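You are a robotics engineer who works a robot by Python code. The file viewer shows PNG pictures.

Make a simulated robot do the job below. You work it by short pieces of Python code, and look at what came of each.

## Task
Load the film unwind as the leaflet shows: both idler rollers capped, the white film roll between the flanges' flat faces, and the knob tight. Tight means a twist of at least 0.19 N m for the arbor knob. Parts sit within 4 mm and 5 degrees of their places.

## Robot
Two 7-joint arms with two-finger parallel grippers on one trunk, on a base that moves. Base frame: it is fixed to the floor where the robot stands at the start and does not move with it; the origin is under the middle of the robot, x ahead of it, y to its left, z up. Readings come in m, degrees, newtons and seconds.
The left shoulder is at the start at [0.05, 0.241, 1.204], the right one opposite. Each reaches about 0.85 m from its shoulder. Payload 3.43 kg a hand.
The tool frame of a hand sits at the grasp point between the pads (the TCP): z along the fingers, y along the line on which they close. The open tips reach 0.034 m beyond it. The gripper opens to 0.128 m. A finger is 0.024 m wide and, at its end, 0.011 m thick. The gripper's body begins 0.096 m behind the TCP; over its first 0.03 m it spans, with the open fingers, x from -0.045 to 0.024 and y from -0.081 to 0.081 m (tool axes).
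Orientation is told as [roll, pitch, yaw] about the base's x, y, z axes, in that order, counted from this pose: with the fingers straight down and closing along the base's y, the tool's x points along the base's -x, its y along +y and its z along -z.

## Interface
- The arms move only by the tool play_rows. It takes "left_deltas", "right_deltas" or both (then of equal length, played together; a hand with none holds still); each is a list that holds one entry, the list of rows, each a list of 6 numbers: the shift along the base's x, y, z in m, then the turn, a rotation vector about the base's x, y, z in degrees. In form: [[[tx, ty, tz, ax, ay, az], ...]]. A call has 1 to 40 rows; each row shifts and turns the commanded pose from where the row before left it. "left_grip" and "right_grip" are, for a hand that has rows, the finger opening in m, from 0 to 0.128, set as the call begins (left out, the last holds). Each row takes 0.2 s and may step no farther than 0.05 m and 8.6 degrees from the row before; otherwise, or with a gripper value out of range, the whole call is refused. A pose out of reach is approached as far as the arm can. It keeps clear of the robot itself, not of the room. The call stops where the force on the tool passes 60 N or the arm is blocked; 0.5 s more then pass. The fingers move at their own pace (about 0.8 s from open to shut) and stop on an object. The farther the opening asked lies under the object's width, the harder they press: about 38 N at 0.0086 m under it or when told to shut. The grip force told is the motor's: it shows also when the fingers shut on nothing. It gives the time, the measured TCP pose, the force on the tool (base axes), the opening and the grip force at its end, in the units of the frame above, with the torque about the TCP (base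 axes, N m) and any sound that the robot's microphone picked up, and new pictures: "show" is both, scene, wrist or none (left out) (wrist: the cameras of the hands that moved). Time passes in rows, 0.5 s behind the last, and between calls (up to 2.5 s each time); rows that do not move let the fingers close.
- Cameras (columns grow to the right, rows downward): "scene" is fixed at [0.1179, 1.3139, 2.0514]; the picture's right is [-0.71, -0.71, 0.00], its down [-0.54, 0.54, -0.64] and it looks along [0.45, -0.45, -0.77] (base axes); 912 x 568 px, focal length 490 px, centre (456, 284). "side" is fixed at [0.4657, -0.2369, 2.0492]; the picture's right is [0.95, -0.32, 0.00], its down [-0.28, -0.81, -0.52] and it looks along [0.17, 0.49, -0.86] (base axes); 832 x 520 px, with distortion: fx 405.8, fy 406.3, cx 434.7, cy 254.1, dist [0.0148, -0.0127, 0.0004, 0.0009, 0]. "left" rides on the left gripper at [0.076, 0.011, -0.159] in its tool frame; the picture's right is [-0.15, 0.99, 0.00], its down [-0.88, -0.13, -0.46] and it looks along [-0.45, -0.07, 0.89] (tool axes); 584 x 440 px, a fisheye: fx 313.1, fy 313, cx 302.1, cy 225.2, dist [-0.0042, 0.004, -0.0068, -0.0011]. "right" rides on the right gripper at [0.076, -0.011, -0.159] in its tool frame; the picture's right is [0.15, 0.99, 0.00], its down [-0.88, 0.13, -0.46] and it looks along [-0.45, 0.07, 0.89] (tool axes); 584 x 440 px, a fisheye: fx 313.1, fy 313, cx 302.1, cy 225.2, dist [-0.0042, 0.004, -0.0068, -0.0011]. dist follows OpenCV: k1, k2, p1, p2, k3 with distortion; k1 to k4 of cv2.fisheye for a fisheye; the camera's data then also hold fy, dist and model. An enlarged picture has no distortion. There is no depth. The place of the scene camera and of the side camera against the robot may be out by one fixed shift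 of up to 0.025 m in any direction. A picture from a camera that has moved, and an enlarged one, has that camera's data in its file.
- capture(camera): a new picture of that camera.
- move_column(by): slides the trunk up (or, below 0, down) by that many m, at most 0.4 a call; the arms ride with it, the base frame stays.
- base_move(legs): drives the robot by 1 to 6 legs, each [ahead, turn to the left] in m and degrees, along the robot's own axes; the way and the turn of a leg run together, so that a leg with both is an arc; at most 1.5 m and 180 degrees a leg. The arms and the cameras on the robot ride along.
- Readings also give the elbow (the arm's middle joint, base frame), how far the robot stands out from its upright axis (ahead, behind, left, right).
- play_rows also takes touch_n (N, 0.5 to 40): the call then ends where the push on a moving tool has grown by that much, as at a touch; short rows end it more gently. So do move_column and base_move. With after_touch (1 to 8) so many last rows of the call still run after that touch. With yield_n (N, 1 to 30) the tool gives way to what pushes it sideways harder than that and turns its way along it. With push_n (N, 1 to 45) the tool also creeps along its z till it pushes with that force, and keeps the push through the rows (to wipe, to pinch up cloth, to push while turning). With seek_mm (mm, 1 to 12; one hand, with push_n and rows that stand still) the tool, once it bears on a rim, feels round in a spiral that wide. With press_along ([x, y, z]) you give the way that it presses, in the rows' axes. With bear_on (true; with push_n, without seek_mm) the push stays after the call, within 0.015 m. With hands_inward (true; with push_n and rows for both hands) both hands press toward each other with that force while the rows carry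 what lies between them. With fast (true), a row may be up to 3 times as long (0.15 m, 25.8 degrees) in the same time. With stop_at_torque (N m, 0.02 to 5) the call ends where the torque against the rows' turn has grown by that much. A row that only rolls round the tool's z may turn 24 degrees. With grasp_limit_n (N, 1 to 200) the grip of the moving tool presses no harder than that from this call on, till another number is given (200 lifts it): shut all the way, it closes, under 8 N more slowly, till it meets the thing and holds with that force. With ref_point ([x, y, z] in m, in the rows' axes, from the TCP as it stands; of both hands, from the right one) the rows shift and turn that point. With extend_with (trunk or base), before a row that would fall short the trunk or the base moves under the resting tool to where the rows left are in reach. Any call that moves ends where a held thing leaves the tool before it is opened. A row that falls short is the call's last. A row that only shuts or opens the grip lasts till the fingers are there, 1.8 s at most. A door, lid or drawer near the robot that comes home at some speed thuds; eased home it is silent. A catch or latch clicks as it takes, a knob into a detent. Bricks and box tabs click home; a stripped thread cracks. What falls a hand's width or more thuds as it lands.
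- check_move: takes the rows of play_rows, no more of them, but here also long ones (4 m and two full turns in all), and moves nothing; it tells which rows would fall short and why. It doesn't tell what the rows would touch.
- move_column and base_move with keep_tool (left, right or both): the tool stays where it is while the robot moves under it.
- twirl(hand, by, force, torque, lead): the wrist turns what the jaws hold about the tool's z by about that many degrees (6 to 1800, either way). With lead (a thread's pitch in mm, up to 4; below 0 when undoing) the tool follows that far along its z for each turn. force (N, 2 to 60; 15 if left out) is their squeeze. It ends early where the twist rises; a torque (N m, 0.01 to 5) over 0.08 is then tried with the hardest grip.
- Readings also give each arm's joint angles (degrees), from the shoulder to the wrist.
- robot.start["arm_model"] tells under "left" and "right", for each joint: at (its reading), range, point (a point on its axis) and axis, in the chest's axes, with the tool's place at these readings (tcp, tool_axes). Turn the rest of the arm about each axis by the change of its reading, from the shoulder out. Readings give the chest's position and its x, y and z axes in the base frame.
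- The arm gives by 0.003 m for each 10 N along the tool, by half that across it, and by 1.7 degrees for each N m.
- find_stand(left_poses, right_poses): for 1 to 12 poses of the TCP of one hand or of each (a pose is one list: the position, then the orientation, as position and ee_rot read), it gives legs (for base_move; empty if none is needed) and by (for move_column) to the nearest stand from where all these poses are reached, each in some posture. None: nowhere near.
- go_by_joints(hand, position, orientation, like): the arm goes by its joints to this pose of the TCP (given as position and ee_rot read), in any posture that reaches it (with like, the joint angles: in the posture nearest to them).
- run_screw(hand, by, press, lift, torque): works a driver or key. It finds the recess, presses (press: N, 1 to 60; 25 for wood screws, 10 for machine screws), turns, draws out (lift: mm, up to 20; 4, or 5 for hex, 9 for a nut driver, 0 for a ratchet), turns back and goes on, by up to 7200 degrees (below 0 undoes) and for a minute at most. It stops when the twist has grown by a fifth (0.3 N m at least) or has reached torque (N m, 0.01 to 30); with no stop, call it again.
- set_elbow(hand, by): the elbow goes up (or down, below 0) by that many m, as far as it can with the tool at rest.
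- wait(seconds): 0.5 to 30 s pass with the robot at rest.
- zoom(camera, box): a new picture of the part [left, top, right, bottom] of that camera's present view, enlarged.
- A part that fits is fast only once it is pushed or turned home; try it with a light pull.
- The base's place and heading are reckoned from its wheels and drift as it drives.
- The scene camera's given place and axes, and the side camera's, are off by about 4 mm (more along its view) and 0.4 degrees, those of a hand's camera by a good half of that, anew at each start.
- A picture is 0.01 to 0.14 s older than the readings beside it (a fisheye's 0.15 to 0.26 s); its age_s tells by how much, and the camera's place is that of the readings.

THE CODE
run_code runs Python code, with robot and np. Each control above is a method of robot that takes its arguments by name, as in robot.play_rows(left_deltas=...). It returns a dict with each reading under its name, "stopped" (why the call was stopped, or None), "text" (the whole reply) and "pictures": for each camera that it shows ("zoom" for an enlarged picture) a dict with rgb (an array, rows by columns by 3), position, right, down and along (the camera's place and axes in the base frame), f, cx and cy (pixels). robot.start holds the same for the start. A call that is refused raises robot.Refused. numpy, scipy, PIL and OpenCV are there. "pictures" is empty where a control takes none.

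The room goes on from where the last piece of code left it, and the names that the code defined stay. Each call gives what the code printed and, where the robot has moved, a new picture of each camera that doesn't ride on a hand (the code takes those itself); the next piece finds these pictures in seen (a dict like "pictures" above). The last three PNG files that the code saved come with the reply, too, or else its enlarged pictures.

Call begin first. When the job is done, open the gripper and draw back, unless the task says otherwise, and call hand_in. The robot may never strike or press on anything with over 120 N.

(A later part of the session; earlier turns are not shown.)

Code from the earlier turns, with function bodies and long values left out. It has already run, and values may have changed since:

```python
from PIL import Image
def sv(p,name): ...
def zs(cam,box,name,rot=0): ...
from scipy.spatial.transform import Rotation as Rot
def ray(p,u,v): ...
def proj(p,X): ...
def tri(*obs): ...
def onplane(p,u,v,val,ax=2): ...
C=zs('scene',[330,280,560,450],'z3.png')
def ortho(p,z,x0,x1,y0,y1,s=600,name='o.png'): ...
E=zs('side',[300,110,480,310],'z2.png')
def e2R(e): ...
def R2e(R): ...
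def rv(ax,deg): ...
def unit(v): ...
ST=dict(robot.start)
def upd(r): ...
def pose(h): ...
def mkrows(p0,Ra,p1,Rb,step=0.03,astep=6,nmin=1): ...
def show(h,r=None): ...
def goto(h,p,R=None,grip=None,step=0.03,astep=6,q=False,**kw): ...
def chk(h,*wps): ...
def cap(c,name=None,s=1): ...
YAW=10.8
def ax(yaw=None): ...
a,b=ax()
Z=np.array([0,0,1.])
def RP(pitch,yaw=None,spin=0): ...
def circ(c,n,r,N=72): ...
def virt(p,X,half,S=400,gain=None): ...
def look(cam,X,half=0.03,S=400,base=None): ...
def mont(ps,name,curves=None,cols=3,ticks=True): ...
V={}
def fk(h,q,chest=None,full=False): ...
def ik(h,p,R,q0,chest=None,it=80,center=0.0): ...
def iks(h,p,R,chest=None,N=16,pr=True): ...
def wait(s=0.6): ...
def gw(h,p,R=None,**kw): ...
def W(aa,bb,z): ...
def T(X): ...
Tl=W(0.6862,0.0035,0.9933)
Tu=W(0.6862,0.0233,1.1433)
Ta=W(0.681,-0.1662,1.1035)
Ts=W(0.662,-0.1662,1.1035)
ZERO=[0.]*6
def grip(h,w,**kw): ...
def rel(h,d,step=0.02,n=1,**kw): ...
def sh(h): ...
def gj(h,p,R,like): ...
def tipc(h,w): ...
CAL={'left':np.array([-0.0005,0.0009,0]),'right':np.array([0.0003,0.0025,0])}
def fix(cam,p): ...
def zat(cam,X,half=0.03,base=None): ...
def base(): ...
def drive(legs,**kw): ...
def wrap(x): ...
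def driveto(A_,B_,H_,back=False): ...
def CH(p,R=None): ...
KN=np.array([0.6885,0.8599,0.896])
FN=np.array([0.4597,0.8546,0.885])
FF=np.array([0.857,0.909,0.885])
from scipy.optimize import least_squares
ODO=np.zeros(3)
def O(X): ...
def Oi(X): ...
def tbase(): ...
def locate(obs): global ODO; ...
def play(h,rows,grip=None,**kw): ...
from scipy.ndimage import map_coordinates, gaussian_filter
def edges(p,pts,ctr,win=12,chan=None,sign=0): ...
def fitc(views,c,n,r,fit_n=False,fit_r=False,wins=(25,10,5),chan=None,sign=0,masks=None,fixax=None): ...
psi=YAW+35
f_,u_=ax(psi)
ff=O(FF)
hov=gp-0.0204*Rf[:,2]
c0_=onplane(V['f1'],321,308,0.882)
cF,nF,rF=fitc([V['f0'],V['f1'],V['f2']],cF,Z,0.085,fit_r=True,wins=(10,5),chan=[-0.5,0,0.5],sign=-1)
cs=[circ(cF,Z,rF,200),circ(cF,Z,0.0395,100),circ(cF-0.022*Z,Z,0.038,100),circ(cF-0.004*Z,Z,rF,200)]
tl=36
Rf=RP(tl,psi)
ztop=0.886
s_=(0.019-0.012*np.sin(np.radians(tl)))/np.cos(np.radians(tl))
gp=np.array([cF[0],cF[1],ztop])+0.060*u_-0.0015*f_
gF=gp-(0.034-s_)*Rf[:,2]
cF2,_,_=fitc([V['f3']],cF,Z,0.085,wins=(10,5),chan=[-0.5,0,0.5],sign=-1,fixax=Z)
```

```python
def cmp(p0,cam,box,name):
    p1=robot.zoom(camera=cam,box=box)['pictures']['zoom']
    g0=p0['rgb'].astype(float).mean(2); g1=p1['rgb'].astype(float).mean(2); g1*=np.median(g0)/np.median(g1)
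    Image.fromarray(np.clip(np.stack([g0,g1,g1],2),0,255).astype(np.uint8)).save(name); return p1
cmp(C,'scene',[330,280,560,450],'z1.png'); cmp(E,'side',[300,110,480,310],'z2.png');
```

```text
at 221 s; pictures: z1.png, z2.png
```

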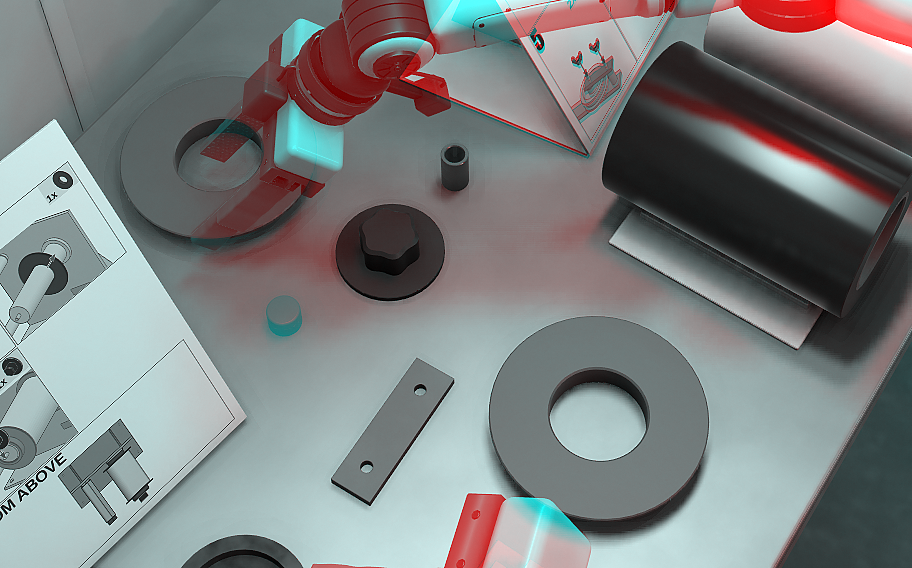

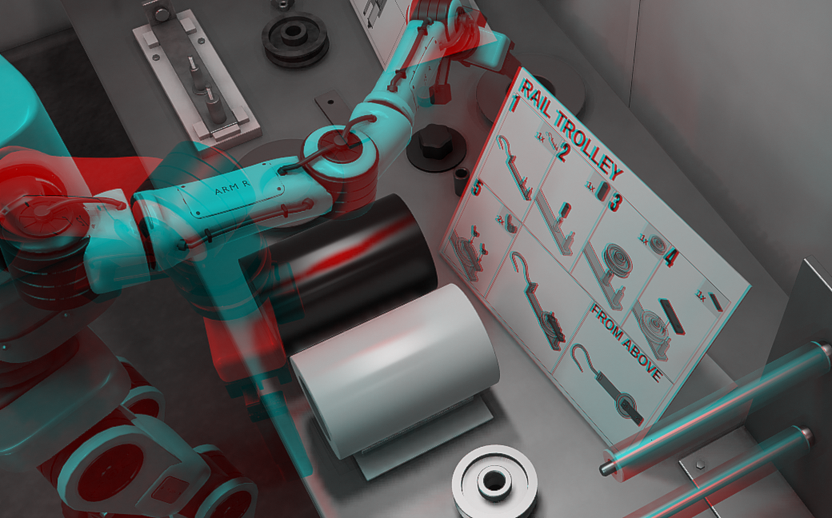

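```python
from scipy.spatial import cKDTree
def quad(p0,p1,p2,p3,d=0.008):
    p0,p1,p2,p3=[W(*p) for p in(p0,p1,p2,p3)]
    n=int(max(np.linalg.norm(p1-p0),np.linalg.norm(p2-p3))/d)+2; m=int(max(np.linalg.norm(p3-p0),np.linalg.norm(p2-p1))/d)+2
    s,t=np.meshgrid(np.linspace(0,1,n),np.linspace(0,1,m)); s=s.ravel()[:,None]; t=t.ravel()[:,None]
    return (1-t)*((1-s)*p0+s*p1)+t*((1-s)*p3+s*p2)
def cyl(c0,c1,r,d=0.008,caps=True):
    c0=np.array(c0); c1=np.array(c1); L=np.linalg.norm(c1-c0); n=(c1-c0)/L; P=[circ(c0+n*s,n,r,int(2*np.pi*r/d)+6) for s in np.linspace(0,L,int(L/d)+2)]
    if caps:
        for rr in np.arange(0.001,r,d): P+=[circ(c,n,rr,int(2*np.pi*rr/d)+4) for c in(c0,c1)]
    return np.vstack(P)
def prism(bl,br,tr,tl,kl,kr): return np.vstack([quad(bl,br,tr,tl),quad(kl,kr,tr,tl),quad(bl,kl,tl,tl),quad(br,kr,tr,tr)])
OB={}
OB['rail leaflet']=prism((0.752,0.545,0.862),(0.797,0.130,0.862),(0.948,0.147,1.125),(0.90,0.565,1.125),(0.945,0.565,0.862),(0.99,0.152,0.862))
OB['film leaflet']=prism((0.892,1.318,0.862),(0.838,0.898,0.862),(0.986,0.880,1.125),(1.04,1.30,1.125),(1.08,1.295,0.862),(1.026,0.874,0.862))
Wn=onplane(V['r1'][0],226,262,0.94); print('white roll near end',T(Wn))
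bW=T(Wn)[1]; aW=T(Wn)[0]
OB['white']=cyl(W(aW,bW,0.94),W(aW+0.2,bW,0.94),0.071)
OB['black']=cyl(W(aW,bW+0.16,0.94),W(aW+0.2,bW+0.16,0.94),0.071)
OB['plate']=quad((0.962,-0.28,0.862),(0.962,0.10,0.862),(0.962,0.10,1.22),(0.962,-0.28,1.22))
OB['rollers']=np.vstack([cyl(Tl-0.008*a,Tl+0.27*a,0.018),cyl(Tu,Tu+0.27*a,0.018)])
OB['arbor']=np.vstack([cyl(Ta,Ta+0.28*a,0.0375),cyl(Ts,Ta,0.006)])
OB['knob']=np.vstack([cyl(KN*[1,1,0]+0.862*Z,KN*[1,1,0]+0.897*Z,0.025),cyl(KN*[1,1,0]+0.862*Z,KN*[1,1,0]+0.866*Z,0.047)])
OB['bush']=cyl(W(0.836,0.624,0.862),W(0.836,0.624,0.9),0.012)
OB['pulley']=cyl(np.array([0.61,0.27,0.862]),np.array([0.61,0.27,0.895]),0.047)
OB['trolley']=cyl(W(0.575,0.87,0.89),W(0.575,1.25,0.89),0.045)
OB['flN']=cyl(FN-0.022*Z,FN,0.085)
OB['rack']=quad((0.51,-0.30,0.88),(0.51,-0.145,0.88),(0.69,-0.145,0.88),(0.69,-0.30,0.88))
OB['table']=np.vstack([quad((0.446,-0.8,0.862),(0.446,1.5,0.862),(1.15,1.5,0.862),(1.15,-0.8,0.862),0.01),quad((0.446,-0.8,0.862),(0.446,1.5,0.862),(0.446,1.5,0.78),(0.446,-0.8,0.78),0.01)])
KD={k:cKDTree(v) for k,v in OB.items()}
def boxp(x0,x1,y0,y1,z0,z1,d=0.012):
    g=np.stack(np.meshgrid(*[np.linspace(l,h,int((h-l)/d)+2) for l,h in((x0,x1),(y0,y1),(z0,z1))],indexing='ij'),-1).reshape(-1,3); return g
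def handpts(h,w):
    s=0.011 if h=='left' else -0.011
    P={'body':np.vstack([boxp(-0.026,0.026,-0.083,0.083,-0.15,-0.096),boxp(-0.047,-0.02,-0.025,0.025,-0.14,-0.096)]),'cam':boxp(0.06,0.11,s-0.02,s+0.02,-0.2,-0.155),
       'wrist':np.vstack([cyl([0,0,-0.15],[0,0,-0.28],0.047,0.012,False)]),
       'fing':np.vstack([boxp(-0.012,0.012,w/2,w/2+0.011,0.0,0.034),boxp(-0.012,0.012,-w/2-0.011,-w/2,0,0.034),boxp(-0.012,0.012,w/2,w/2+0.02,-0.096,0),boxp(-0.012,0.012,-w/2-0.02,-w/2,-0.096,0)])}
    return P
def clear(h,*wps,w=None,load=None,skip=(),lim=0.03):
    w=ST[h+'_gripper_width'] if w is None else w; HP=handpts(h,w)
    if load is not None: HP['load']=load
    p0,Ra=pose(h); q=np.array(ST[h+'_joint angles'],float); best={}
    Ro=rv([0,0,1],-ODO[2]); to=np.array([ODO[0],ODO[1],0])
    for j,(p1,Rb) in enumerate(wps):
        p1=np.array(p1,float); wv=Rot.from_matrix(Rb@Ra.T).as_rotvec(); n=int(max(np.linalg.norm(p1-p0)/0.015,np.degrees(np.linalg.norm(wv))/4))+1
        for s in np.linspace(0,1,n+1)[1:]:
            p=p0+(p1-p0)*s; R=Rot.from_rotvec(wv*s).as_matrix()@Ra
            q,e,m=ik(h,p,R,q,it=15); J=fk(h,q,None,True)[2]
            parts={k:(v@R.T+p,0) for k,v in HP.items()}
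            parts['arm']=(np.vstack([np.linspace(J[1],J[3],12),np.linspace(J[3],J[5],12)]),0.055)
            for k,(P_,rad) in parts.items():
                Pw=(P_-to)@Ro.T
                for ob,t in KD.items():
                    if ob in skip: continue
                    d=t.query(Pw,distance_upper_bound=lim+rad)[0].min()-rad
                    if d<lim and d<best.get((k,ob),(9,))[0]: best[(k,ob)]=(round(d,3),j)
        p0,Ra=p1,Rb
    print('clearance<%d mm:'%(lim*1000),{'%s/%s'%k:(float(v[0]),v[1]) for k,v in best.items()})
gp=np.array([cF2[0],cF2[1],ztop])+0.060*u_-0.0015*f_-np.array([0.001,0.0005,0])
gF=gp-(0.034-s_)*Rf[:,2]
clear('right',(gF,Rf))
```

```text
white roll near end [0.4945 0.3496 0.94  ]
clearance<30 mm: {'fing/table': (0.005, 0)}
at 221 s; pictures: none, as the robot has not moved
```

```python
r=goto('right',gF,Rf,step=0.004,touch_n=4)
if not r['stopped']:
    grip('right',0.0); wait(0.6); show('right')
    V['f4']=look('right',cF2,0.11,500)
    rel('right',0.03*Z,step=0.005); wait(0.6); show('right')
    V['f5']=look('right',cF2+0.03*Z,0.11,500)
    mont([V['f4'],V['f5'],look('scene',FF+0.03*Z,0.12,500)],'m.png',curves=[circ(cF2+0.03*Z,Z,0.085,200)],ticks=False)
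```

```text
right t=223 p [0.8351 0.9249 0.9022] e [0.2, -35.7, 45.4] F [0.2, 0.2, 0.2] T [-0.01, -0.01, 0.0] w 0.0756 g 0.2 stop None
   err mm [-1.   1.6  0.6] deg 0.4 J [75.9, 16.9, -82.4, 43.1, 72.2, -47.0, 10.8]
right t=224 p [0.8354 0.925  0.9024] e [-0.6, -35.9, 46.1] F [0.4, 1.1, -0.5] T [-0.07, -0.09, 0.07] w 0.0484 g 37.2 stop None
right t=225 p [0.8354 0.925  0.9024] e [-0.6, -35.9, 46.1] F [-0.1, 2.1, -0.4] T [-0.13, -0.07, 0.07] w 0.0484 g 37.9 stop None
right t=227 p [0.8356 0.9238 0.9316] e [-0.1, -35.9, 45.7] F [-0.2, -0.3, -3.1] T [0.04, 0.12, 0.0] w 0.0484 g 37.3 stop None
at 227 s; pictures: scene, side, m.png
```

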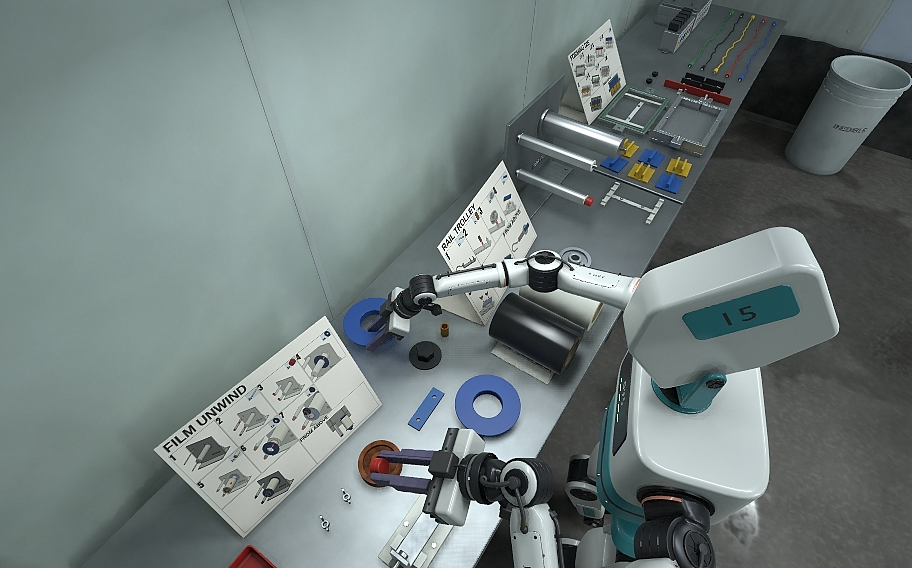

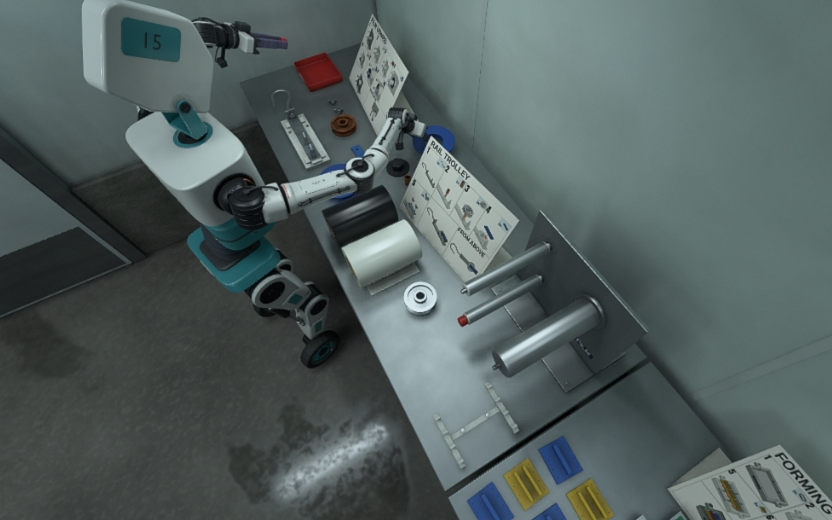

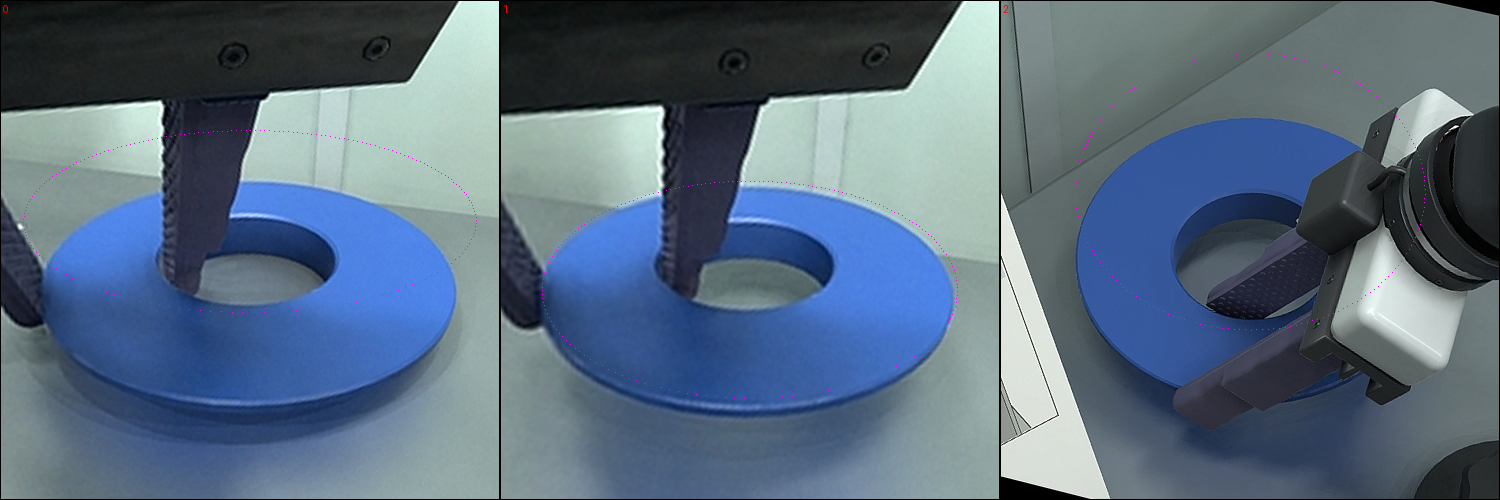

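```python
def inhand(h,c0,n0,S=500,wins=(12,6),views=()):
    p,R=pose(h); v=look(h,p+R@c0,0.11,S)
    c,n,r=fitc([v]+list(views),p+R@c0,R@n0,0.085,fit_n=True,wins=wins,chan=[-0.5,0,0.5],sign=-1)
    return R.T@(c-p),R.T@n,v
p,R=pose('right'); fc=R.T@(cF2+0.028*Z-p); fn=R.T@Z
fc,fn,v1=inhand('right',fc,fn); print(fc,fn)
wait(3)
fc,fn,v2=inhand('right',fc,fn); print(fc,fn)
LOAD=cyl(fc,fc-0.024*fn,0.085,0.012)
p,R=pose('right')
w1=(p+0.10*Z-0.05*a,R); w2=(p+0.22*Z-0.20*a-0.02*b,R); w3=CH([0.48,-0.12,1.27],RP(45,10))
clear('right',w1,w2,w3,load=LOAD); chk('right',w1,w2,w3)
```

```text
fit c [0.8858 0.8915 0.9139] n [-0.0064 -0.0077  0.9999] r 0.0850 med res mm 0.11 62
[ 0.0007 -0.0585  0.0215] [-0.5783 -0.0022 -0.8158]
fit c [0.8857 0.8913 0.9137] n [-0.0063 -0.0087  0.9999] r 0.0850 med res mm 0.14 62
[ 0.0009 -0.0585  0.0213] [-0.5777 -0.003  -0.8162]
clearance<30 mm: {}
7 rows: every row is in reach
at 230 s; pictures: scene, side, 450_zoom.png, 453_zoom.png
```

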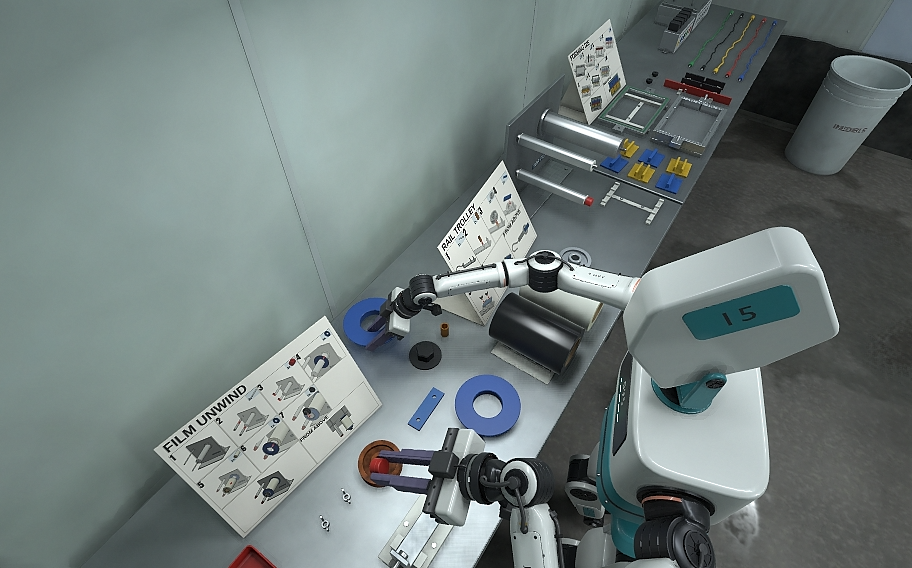

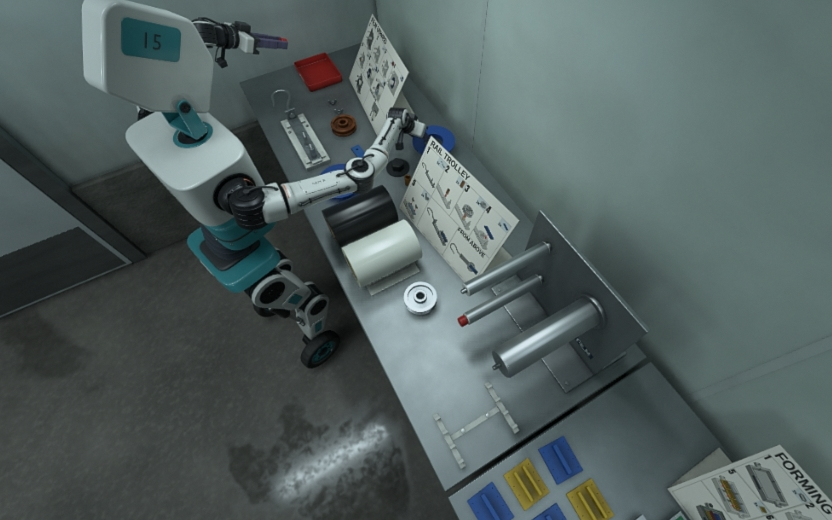

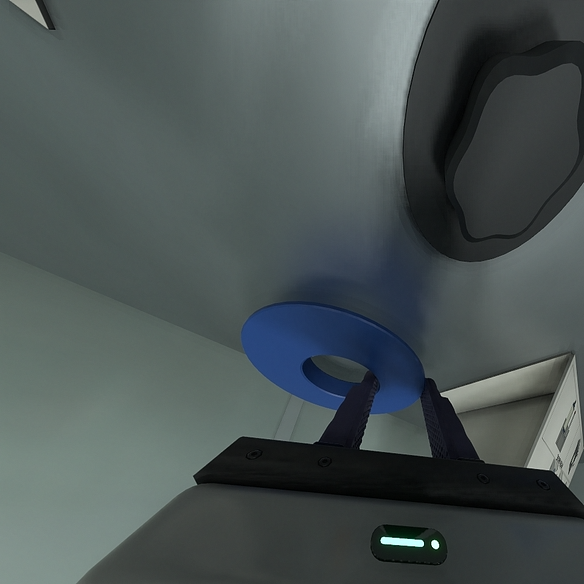

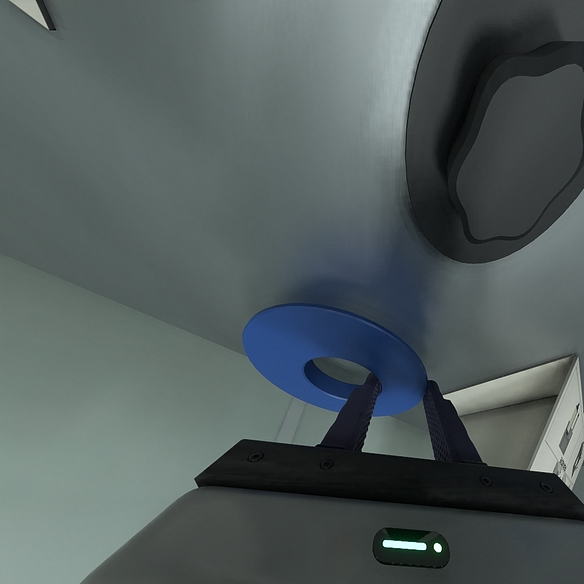

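```python
def zat(cam,X,half=0.03,base=None):
    p=base if base is not None else robot.capture(camera=cam)['pictures'][cam]
    H,W_=p['rgb'].shape[:2]
    u,v=proj(p,X); dist=np.linalg.norm(np.array(X)-p['position']); hp=max(np.arctan(half/dist)*p['f'],8); k=1.0 if cam in CAL else 1.25
    box=[int(round(max(0,u-hp*k))),int(round(max(0,v-hp*k))),int(round(min(W_,u+hp*k))),int(round(min(H,v+hp*k)))]
    return fix(cam,robot.zoom(camera=cam,box=box)['pictures']['zoom'])
def tdrive(A_,B_,H_,back=False):
    a0,b0,h0=tbase(); d=np.hypot(A_-a0,B_-b0); th=np.degrees(np.arctan2(B_-b0,A_-a0))
    if back: th=wrap(th+180); d=-d
    r=drive([[0,wrap(th-h0)],[d,0],[0,wrap(H_-th)]]); print('true est',tbase()); return r
for w_ in(w1,w2,w3): goto('right',*w_,step=0.015,astep=4,q=True)
wait(0.6); show('right')
fc,fn,v1=inhand('right',fc,fn); print(fc,fn)
drive([[-0.19,0]])
tdrive(0.01,-0.10,0)
wait(0.6)
fc,fn,v1=inhand('right',fc,fn); print(fc,fn)
L=[look('left',O(Ts),0.08),look('left',O(Tu),0.08),look('right',O(Ts),0.08),look('right',O(Tu),0.08),v1]
L[4]['rgb']=L[4]['rgb'][50:450,50:450]
mont(L,'m.png')
```

```text
right t=238 p [0.5828 0.8315 1.2685] e [0.1, -45.3, 37.3] F [-0.3, 0.5, -2.0] T [0.03, 0.09, -0.01] w 0.0483 g 36.8 stop None
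fit c [0.6288 0.7937 1.2541] n [-0.1284 -0.1073  0.9859] r 0.0850 med res mm 0.10 83
[ 0.0006 -0.0579  0.0198] [-0.5832 -0.0062 -0.8123]
  > stands out: [0.535, 0.28, 0.58, 0.489]
  > stops so far: 1
base a,b,hd [ 0.0505  0.632  16.6   ] stop None
  > stands out: [0.535, 0.28, 0.581, 0.489]
  > stops so far: 1
base a,b,hd [ 0.0684 -0.0948  0.7   ] stop None
true est [ 0.0532 -0.0951  1.503 ]
fit c [ 0.6164 -0.1559  1.2527] n [-0.1487 -0.069   0.9865] r 0.0850 med res mm 0.12 77
[ 0.0018 -0.0603  0.021 ] [-0.579  -0.0091 -0.8153]
at 253 s; pictures: scene, side, m.png
```

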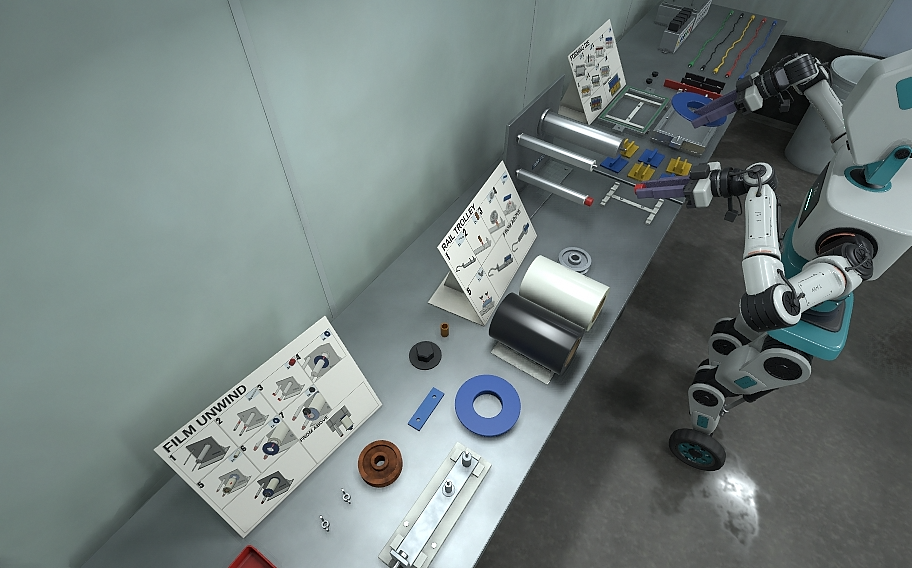

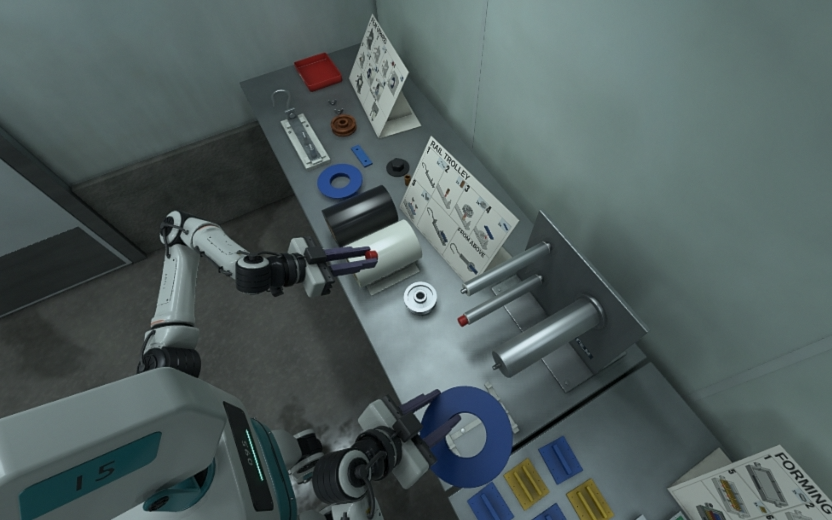

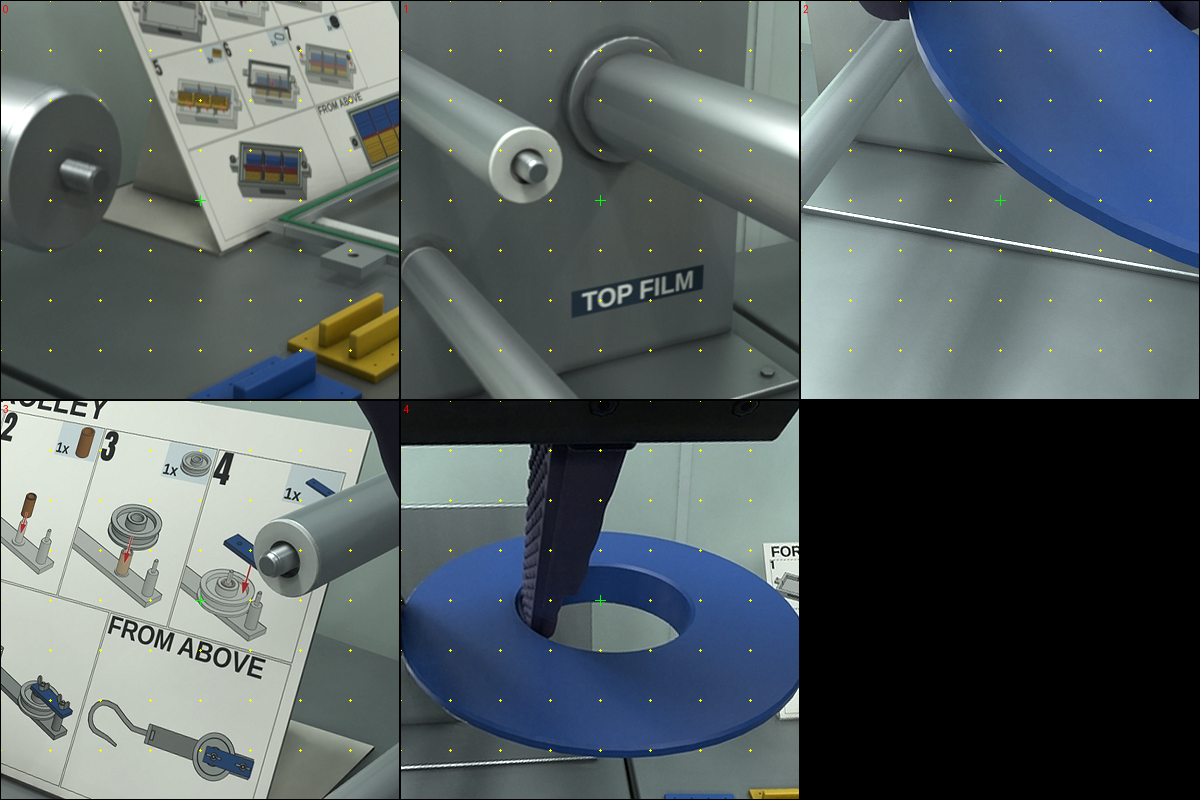

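```python
def setaxes():
    global ao,bo,YO
    YO=YAW+ODO[2]; ao,bo=ax(YO)
def WO(aa,bb,z): return O(W(aa,bb,z))
def TO(X): return T(Oi(X))
def TV(v): v=np.array(v); return np.array([v@ao,v@bo,v[2]])
def RO(pitch,dy=0,spin=0): return RP(pitch,YO+dy,spin)
def sh(h):
    p,R=pose(h); F=np.array(ST[h+'_wrist_force']); M=np.array(ST[h+'_ft_torque'])
    print(h,'abz',TO(p),'z',TV(R[:,2]).round(3),'F',TV(F).round(1),'M',TV(M).round(2),'w',ST[h+'_gripper_width'],'g',ST[h+'_grip_force'],'STOP' if ST['stopped'] else '')
def gw(h,p,R=None,**kw):
    r=goto(h,p,R,q=True,**kw); wait(0.6); p1,Rb=pose(h); ST['stopped']=r['stopped']; sh(h)
    print('   err mm',(TV(p1-p)*1000).round(1),'J',ST[h+'_joint angles']); return r
def grip(h,w,**kw):
    r=play(h,[ZERO],grip=w,**kw); sh(h); return r
locate([(Ts,L[0],93,178),(Tu,L[1],138,173),(Tu,L[3],270,164)]); setaxes()
w1=(O(Tu)-0.09*ao+0.03*Z,RO(80)); w2=(O(Tu)-0.052*ao-0.004*Z,RO(90)); w3=(O(Tu)-0.02*ao-0.004*Z,RO(90))
chk('left',w1,w2,w3); clear('left',w1,w2)
```

```text
ODO [0.0685 0.0021 0.5732] res mm [1.1 1.6 1.5] true base [-0.     -0.084   0.0268]
5 rows: every row is in reach
clearance<30 mm: {'fing/rollers': (0.018, 1)}
at 253 s; pictures: scene, side
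```

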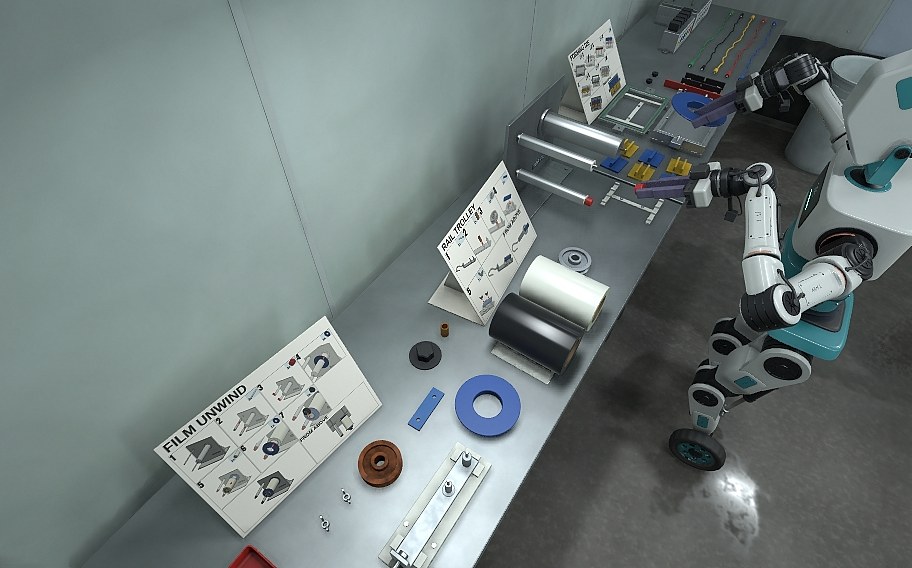

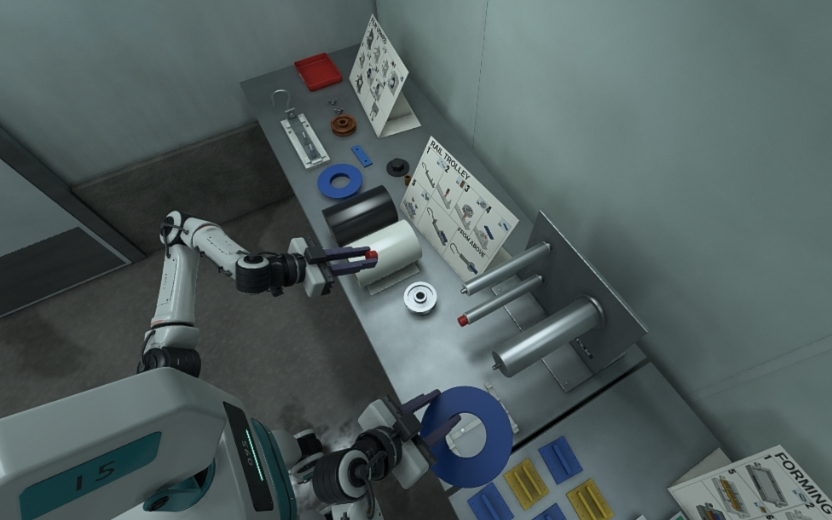

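```python
goto('left',*w1,q=True); gw('left',*w2,step=0.01)
L=[look('left',O(Tu),0.03),look('scene',Tu,0.03),look('side',Tu,0.03)]
mont(L,'m.png')
```

```text
left abz [0.6337 0.0269 1.1401] z [ 1.    -0.012 -0.002] F [-0.2 -0.4  0.1] M [-0.04  0.03  0.01] w 0.0267 g 38.4 
   err mm [-0.5  0.6  0.8] J [90.0, 33.9, -101.5, 111.5, -6.5, -77.5, 100.6]
at 258 s; pictures: scene, side, m.png
```

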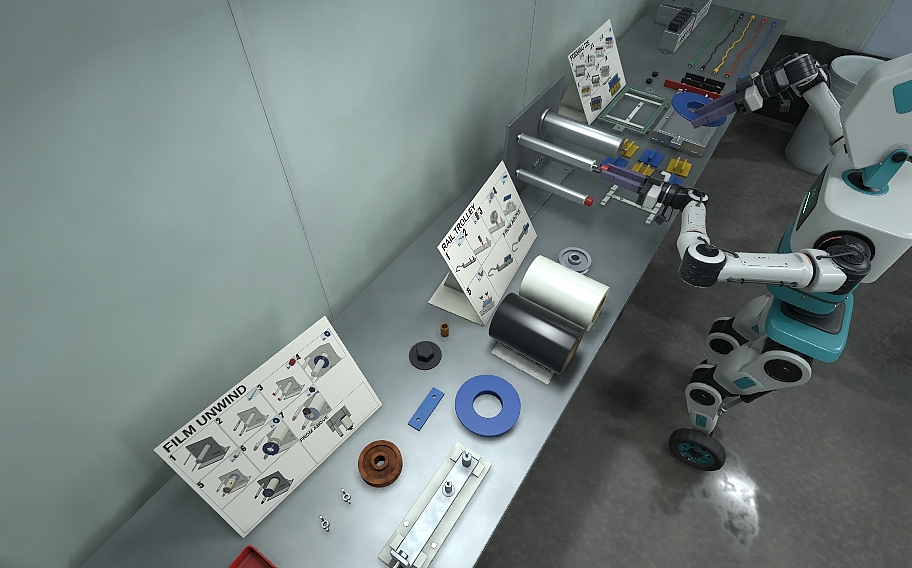

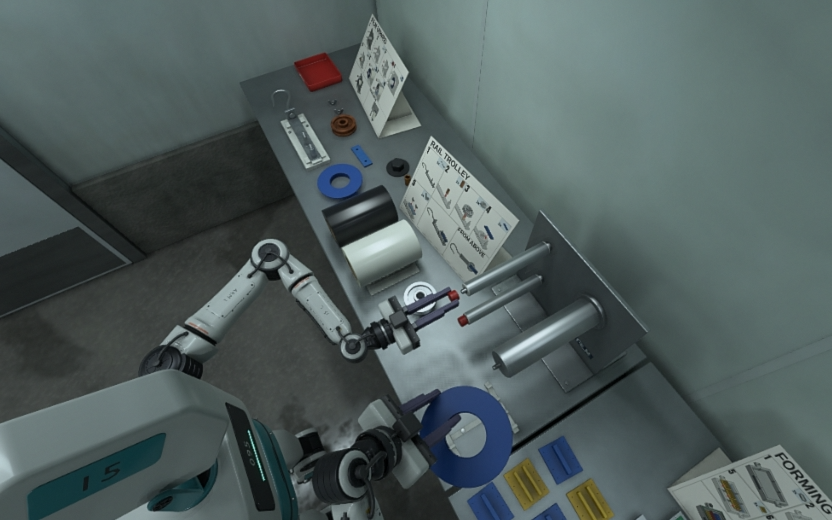

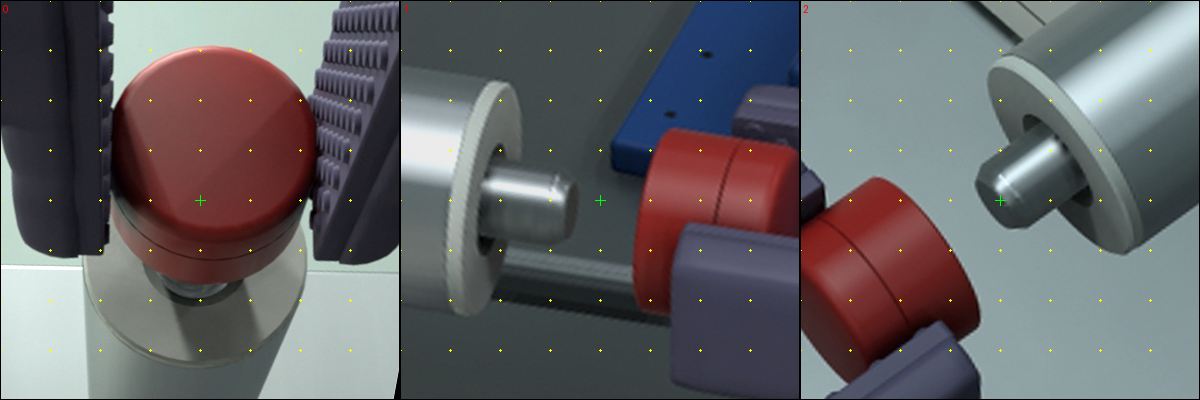

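```python
def Fa(h): return TV(ST[h+'_wrist_force'])[0]
r=rel('left',0.026*ao,step=0.001,touch_n=8); sh('left')
snap=False
for i in range(9):
    r=rel('left',0.0015*ao,n=2); sh('left')
    if 'snap' in r['text']: snap=True
    if Fa('left')<-18 or (snap and Fa('left')<-13): break
print('snap',snap)
for i in range(10):
    r=rel('left',-0.0015*ao,n=2); sh('left')
    if Fa('left')>2.5: break
```

```text
left abz [0.6596 0.0282 1.1411] z [ 1.    -0.007  0.001] F [-3.8  0.2 -1.1] M [0.   0.02 0.01] w 0.0267 g 37.9 
left abz [0.6597 0.0282 1.1411] z [ 1.    -0.003  0.   ] F [-5.9  0.8 -1.4] M [-0.01  0.03  0.04] w 0.0267 g 37.7 
left abz [0.6597 0.0282 1.1411] z [ 1.    -0.005 -0.   ] F [-8.6  0.9 -0.7] M [0.   0.02 0.03] w 0.0267 g 38.6 
  > heard: snap
left abz [0.6597 0.028  1.1411] z [ 1.    -0.003 -0.   ] F [-11.4   2.1  -0.3] M [0.01 0.02 0.11] w 0.0267 g 38.3 
left abz [0.6597 0.028  1.1411] z [ 1.    -0.003  0.   ] F [-16.7   1.   -1.6] M [-0.01  0.02  0.1 ] w 0.0267 g 38.3 
snap True
left abz [0.6597 0.028  1.1411] z [ 1.    -0.005 -0.001] F [-13.4   2.2   0. ] M [-0.    0.04  0.08] w 0.0267 g 37.8 
left abz [0.6597 0.028  1.1411] z [ 1.    -0.001 -0.   ] F [-8.3  0.3 -1.8] M [0.   0.   0.02] w 0.0267 g 37.7 
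left abz [0.6596 0.0281 1.141 ] z [ 1.    -0.005 -0.001] F [-5.1  0.4 -1.2] M [0.05 0.02 0.07] w 0.0267 g 38.2 
left abz [0.6593 0.0281 1.141 ] z [ 1.    -0.003 -0.002] F [-3.2  1.8 -2. ] M [-0.01  0.09  0.1 ] w 0.0267 g 37.9 
left abz [0.6585 0.027  1.1379] z [ 1.    -0.003 -0.002] F [-3.1  0.1 -3.4] M [0.02 0.05 0.08] w 0.0267 g 38.0 
left abz [0.6585 0.027  1.1379] z [ 1.    -0.007 -0.002] F [ 0.5 -2.6 -2.8] M [-0.03  0.01  0.13] w 0.0267 g 37.6 
left abz [0.6585 0.027  1.1379] z [ 1.    -0.005 -0.002] F [ 4.5 -3.4 -2.9] M [-0.01  0.09  0.06] w 0.0267 g 38.1
at 270 s; pictures: scene, side
```

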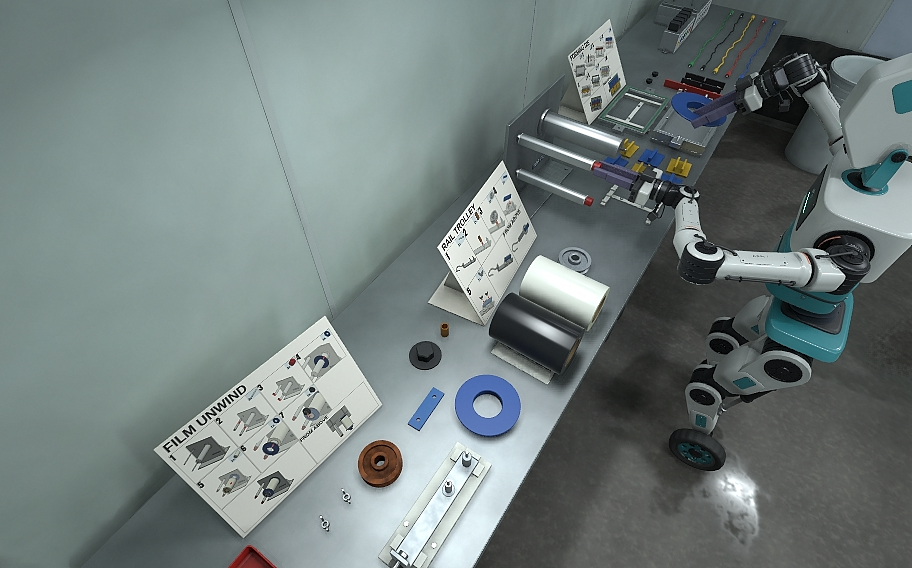

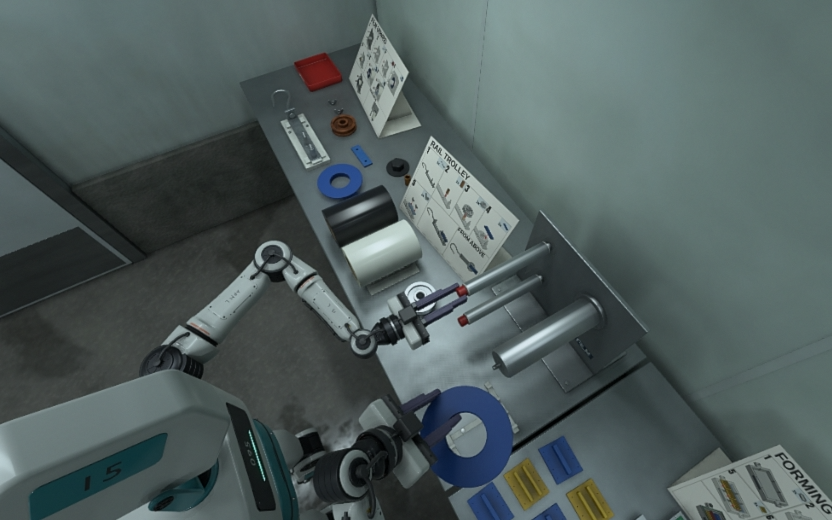

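```python
rel('left',0.0015*ao,n=2); grip('left',0.05)
rel('left',-0.06*ao,step=0.015)
gw('left',WO(0.55,0.14,1.22),RO(70))
def RB(e):
    e=np.radians(e); z=-np.cos(e)*bo-np.sin(e)*Z; x=-np.sin(e)*bo+np.cos(e)*Z; return np.stack([x,np.cross(z,x),z],1)
cH=WO(0.55,-0.14,1.10)
for e in (45,55,70):
    Rb=RB(e); pb=cH-Rb[:,2]*(0.058+0.034); print('B',e); iks('left',pb,Rb,N=16)
for sp in(180,150,-150):
    Ra_=rv(ao,sp-180)@RO(55,0,180); pa=cH-Ra_@fc; print('A',sp,TV(Ra_@fn)); iks('right',pa,Ra_,N=16)
print(ST['right_joint angles'])
mont([look('left',O(Tu),0.04),look('scene',Tu,0.03),look('side',Tu,0.03)],'m.png')
```

```text
left abz [0.6585 0.0268 1.1409] z [ 1.    -0.003  0.005] F [0.2 0.2 0.6] M [0.01 0.02 0.03] w 0.0494 g 0.1 
left abz [0.5491 0.1399 1.2165] z [ 0.938 -0.007 -0.347] F [0.4 0.2 0.1] M [0.   0.01 0.03] w 0.0494 g 0.1 
   err mm [-0.9 -0.1 -3.5] J [104.5, 60.4, -86.6, 130.5, 39.3, -75.0, 76.3]
B 45
    [ 95.  27. -76.  71. -59.  75. -45.] margin 40 elbow [0.34 0.34 1.24]
B 55
    [104.  20. -83.  65. -59.  80. -42.] margin 35 elbow [0.35 0.31 1.28]
B 70
    [113.   6. -92.  51. -59.  90. -42.] margin 25 elbow [0.36 0.23 1.33]
A 180 [-0.9999  0.0091 -0.0067]
    [101.  37. -94. 125.  44. -86. -89.] margin 19 elbow [ 0.46 -0.43  1.26]
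    [ 108.   37. -101.  125. -134.   82.   95.] margin 19 elbow [ 0.46 -0.42  1.29]
    [ 31. -20. -16. 125. 154. 104.   1.] margin 3 elbow [ 0.32 -0.17  0.97]
A 150 [-0.9999  0.0045 -0.0103]
    [ 123.   16. -114.  116. -121.   92.   83.] margin 23 elbow [ 0.45 -0.33  1.37]
    [ 122.   17. -112.  116.   58.  -93.  -97.] margin 22 elbow [ 0.45 -0.33  1.36]
    [ 36. -21. -29. 116. 134. 106. -15.] margin 2 elbow [ 0.34 -0.15  0.99]
    [  35.  -23.  -28.  116.  -48. -104.  164.] margin 0 elbow [ 0.33 -0.15  0.99]
A -150 [-0.9999  0.0112 -0.0012]
    [ 60.  46. -60. 130.  29. -73. -88.] margin 14 elbow [ 0.42 -0.48  1.11]
    [  66.   48.  -67.  130. -150.   71.   96.] margin 14 elbow [ 0.43 -0.48  1.13]
    [ -60.  137.   53.  130. -152.   51.  134.] margin 6 elbow [ 0.43 -0.46  1.32]
    [-52. 141.  45. 130.  25. -48. -37.] margin 6 elbow [ 0.42 -0.45  1.35]
[112.1, 39.1, -68.9, 114.8, 79.1, -96.3, 64.5]
at 278 s; pictures: scene, side, m.png
```

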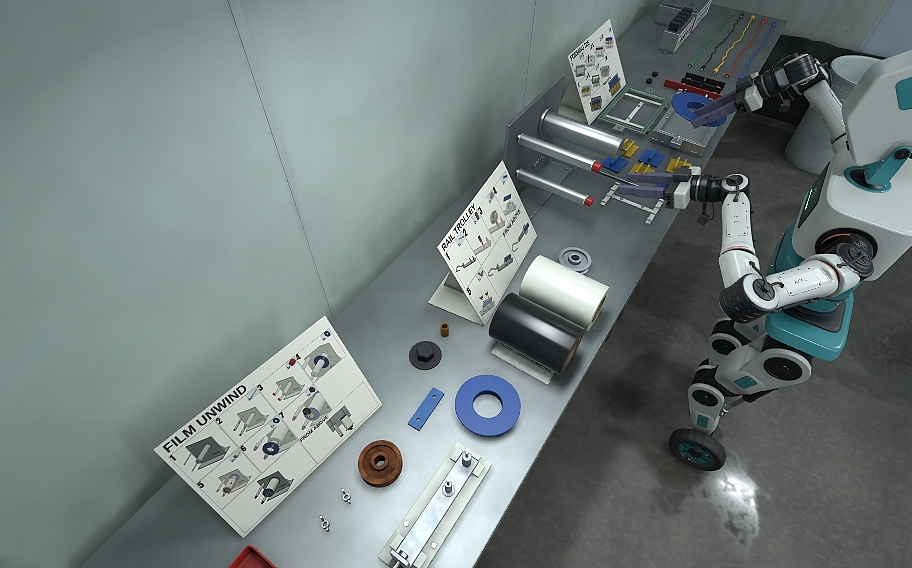

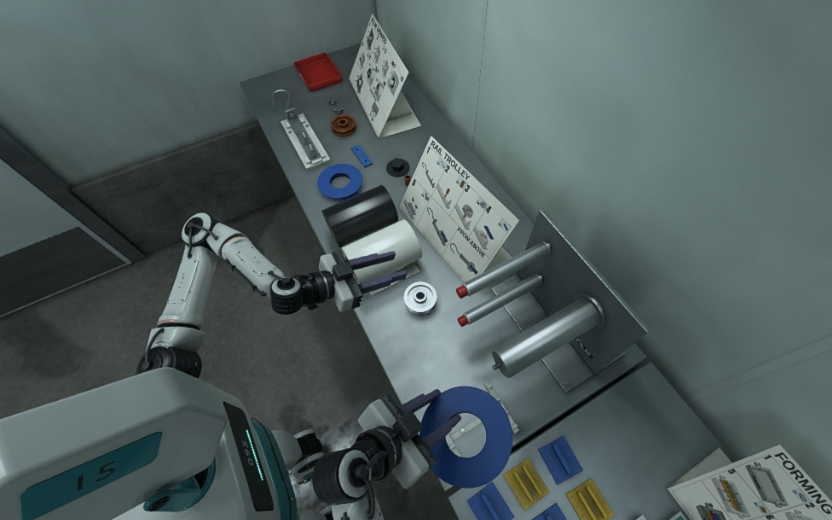

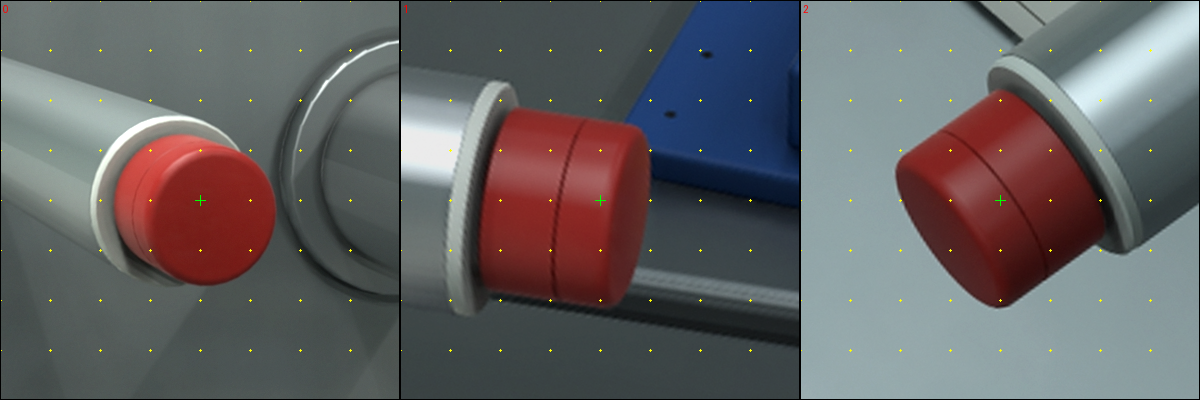

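```python
p,R=pose('right')
pr1=WO(0.52,-0.24,1.22)
Ra_=RO(55,0,180); pa=cH-Ra_@fc
wr=[(pr1,RO(55,0,0)),(pr1,RO(55,0,-90)),(pr1,RO(55,0,-179.9)),(pa,Ra_)]
chk('right',*wr); clear('right',*wr,load=LOAD)
Rb=RB(55); pb=cH-Rb[:,2]*(0.058+0.034)
wl=[(pb-0.09*Rb[:,2],Rb),(pb,Rb)]
chk('left',*wl); clear('left',*wl)
```

```text
15 rows: every row is in reach
clearance<30 mm: {}
11 rows: every row is in reach
clearance<30 mm: {}
at 278 s; pictures: scene, side
```

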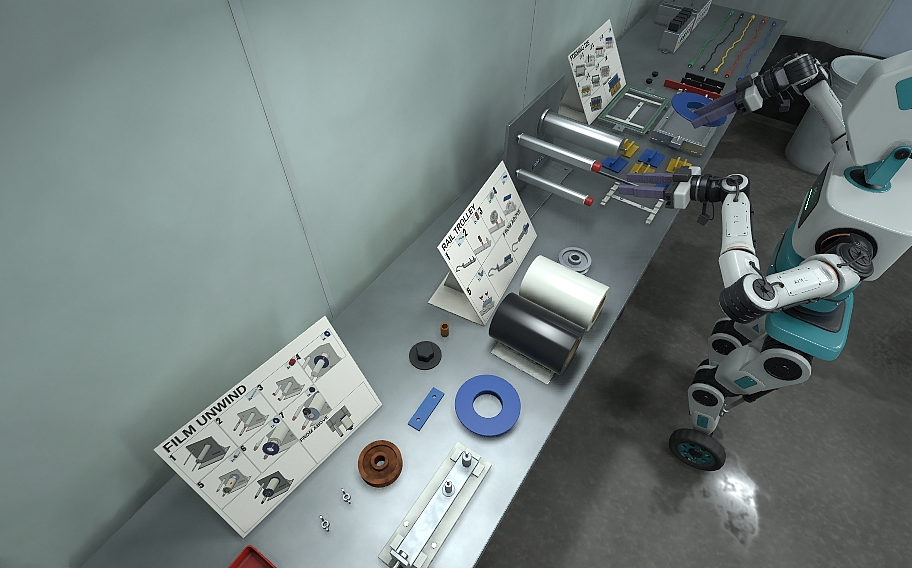

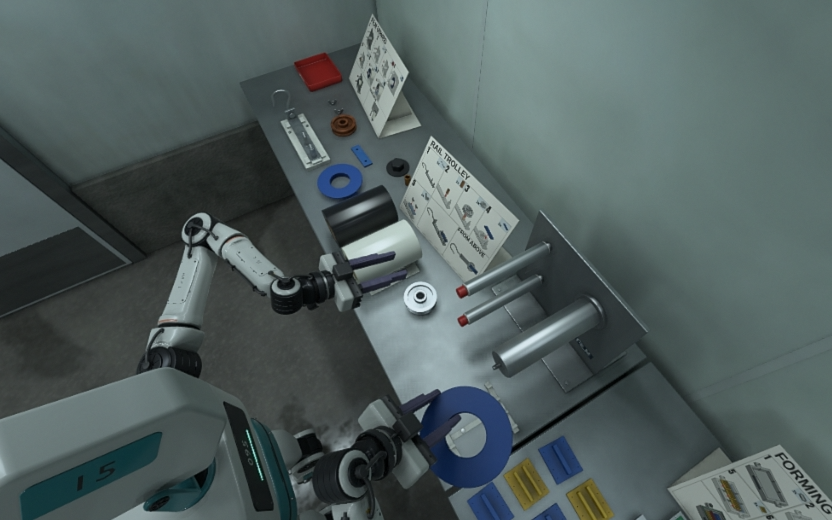

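```python
for w_ in wr: goto('right',*w_,step=0.015,astep=5,q=True)
wait(0.6); sh('right'); print(ST['right_joint angles'])
fc,fn,v1=inhand('right',fc,fn); print(fc,fn)
gw('left',*wl[0],grip=0.035,step=0.02,astep=5)
p,R=pose('right'); cw=p+R@fc; nw=R@fn; print(TO(cw),TV(nw))
v2=look('left',cw,0.11,500)
mont([v1,v2,look('side',Oi(cw),0.13,500)],'m.png',curves=[circ(cw,nw,0.085,200)],ticks=False)
```

```text
right abz [ 0.5328 -0.2003  1.1118] z [ 0.819  0.003 -0.574] F [-0.5  0.  -3. ] M [-0.12  0.06 -0.01] w 0.0478 g 36.0 
[112.0, 36.2, -105.6, 125.0, 47.2, -79.3, -82.9]
fit c [ 0.6363 -0.03    1.1011] n [-0.9829 -0.183  -0.0189] r 0.0850 med res mm 0.13 72
[ 0.0012 -0.0568  0.0207] [-0.5889 -0.0156 -0.808 ]
left abz [ 0.5499 -0.0348  1.2497] z [-0.003 -0.568 -0.823] F [ 0.1 -0.1  0.7] M [-0.02 -0.04 -0.02] w 0.0346 g 0.1 
   err mm [-0.1  0.8  0.6] J [102.8, 17.9, -61.0, 55.0, 108.1, -100.1, 137.7]
[ 0.5504 -0.1434  1.1012] [-0.9997  0.0144 -0.0206]
at 297 s; pictures: scene, side, m.png
```

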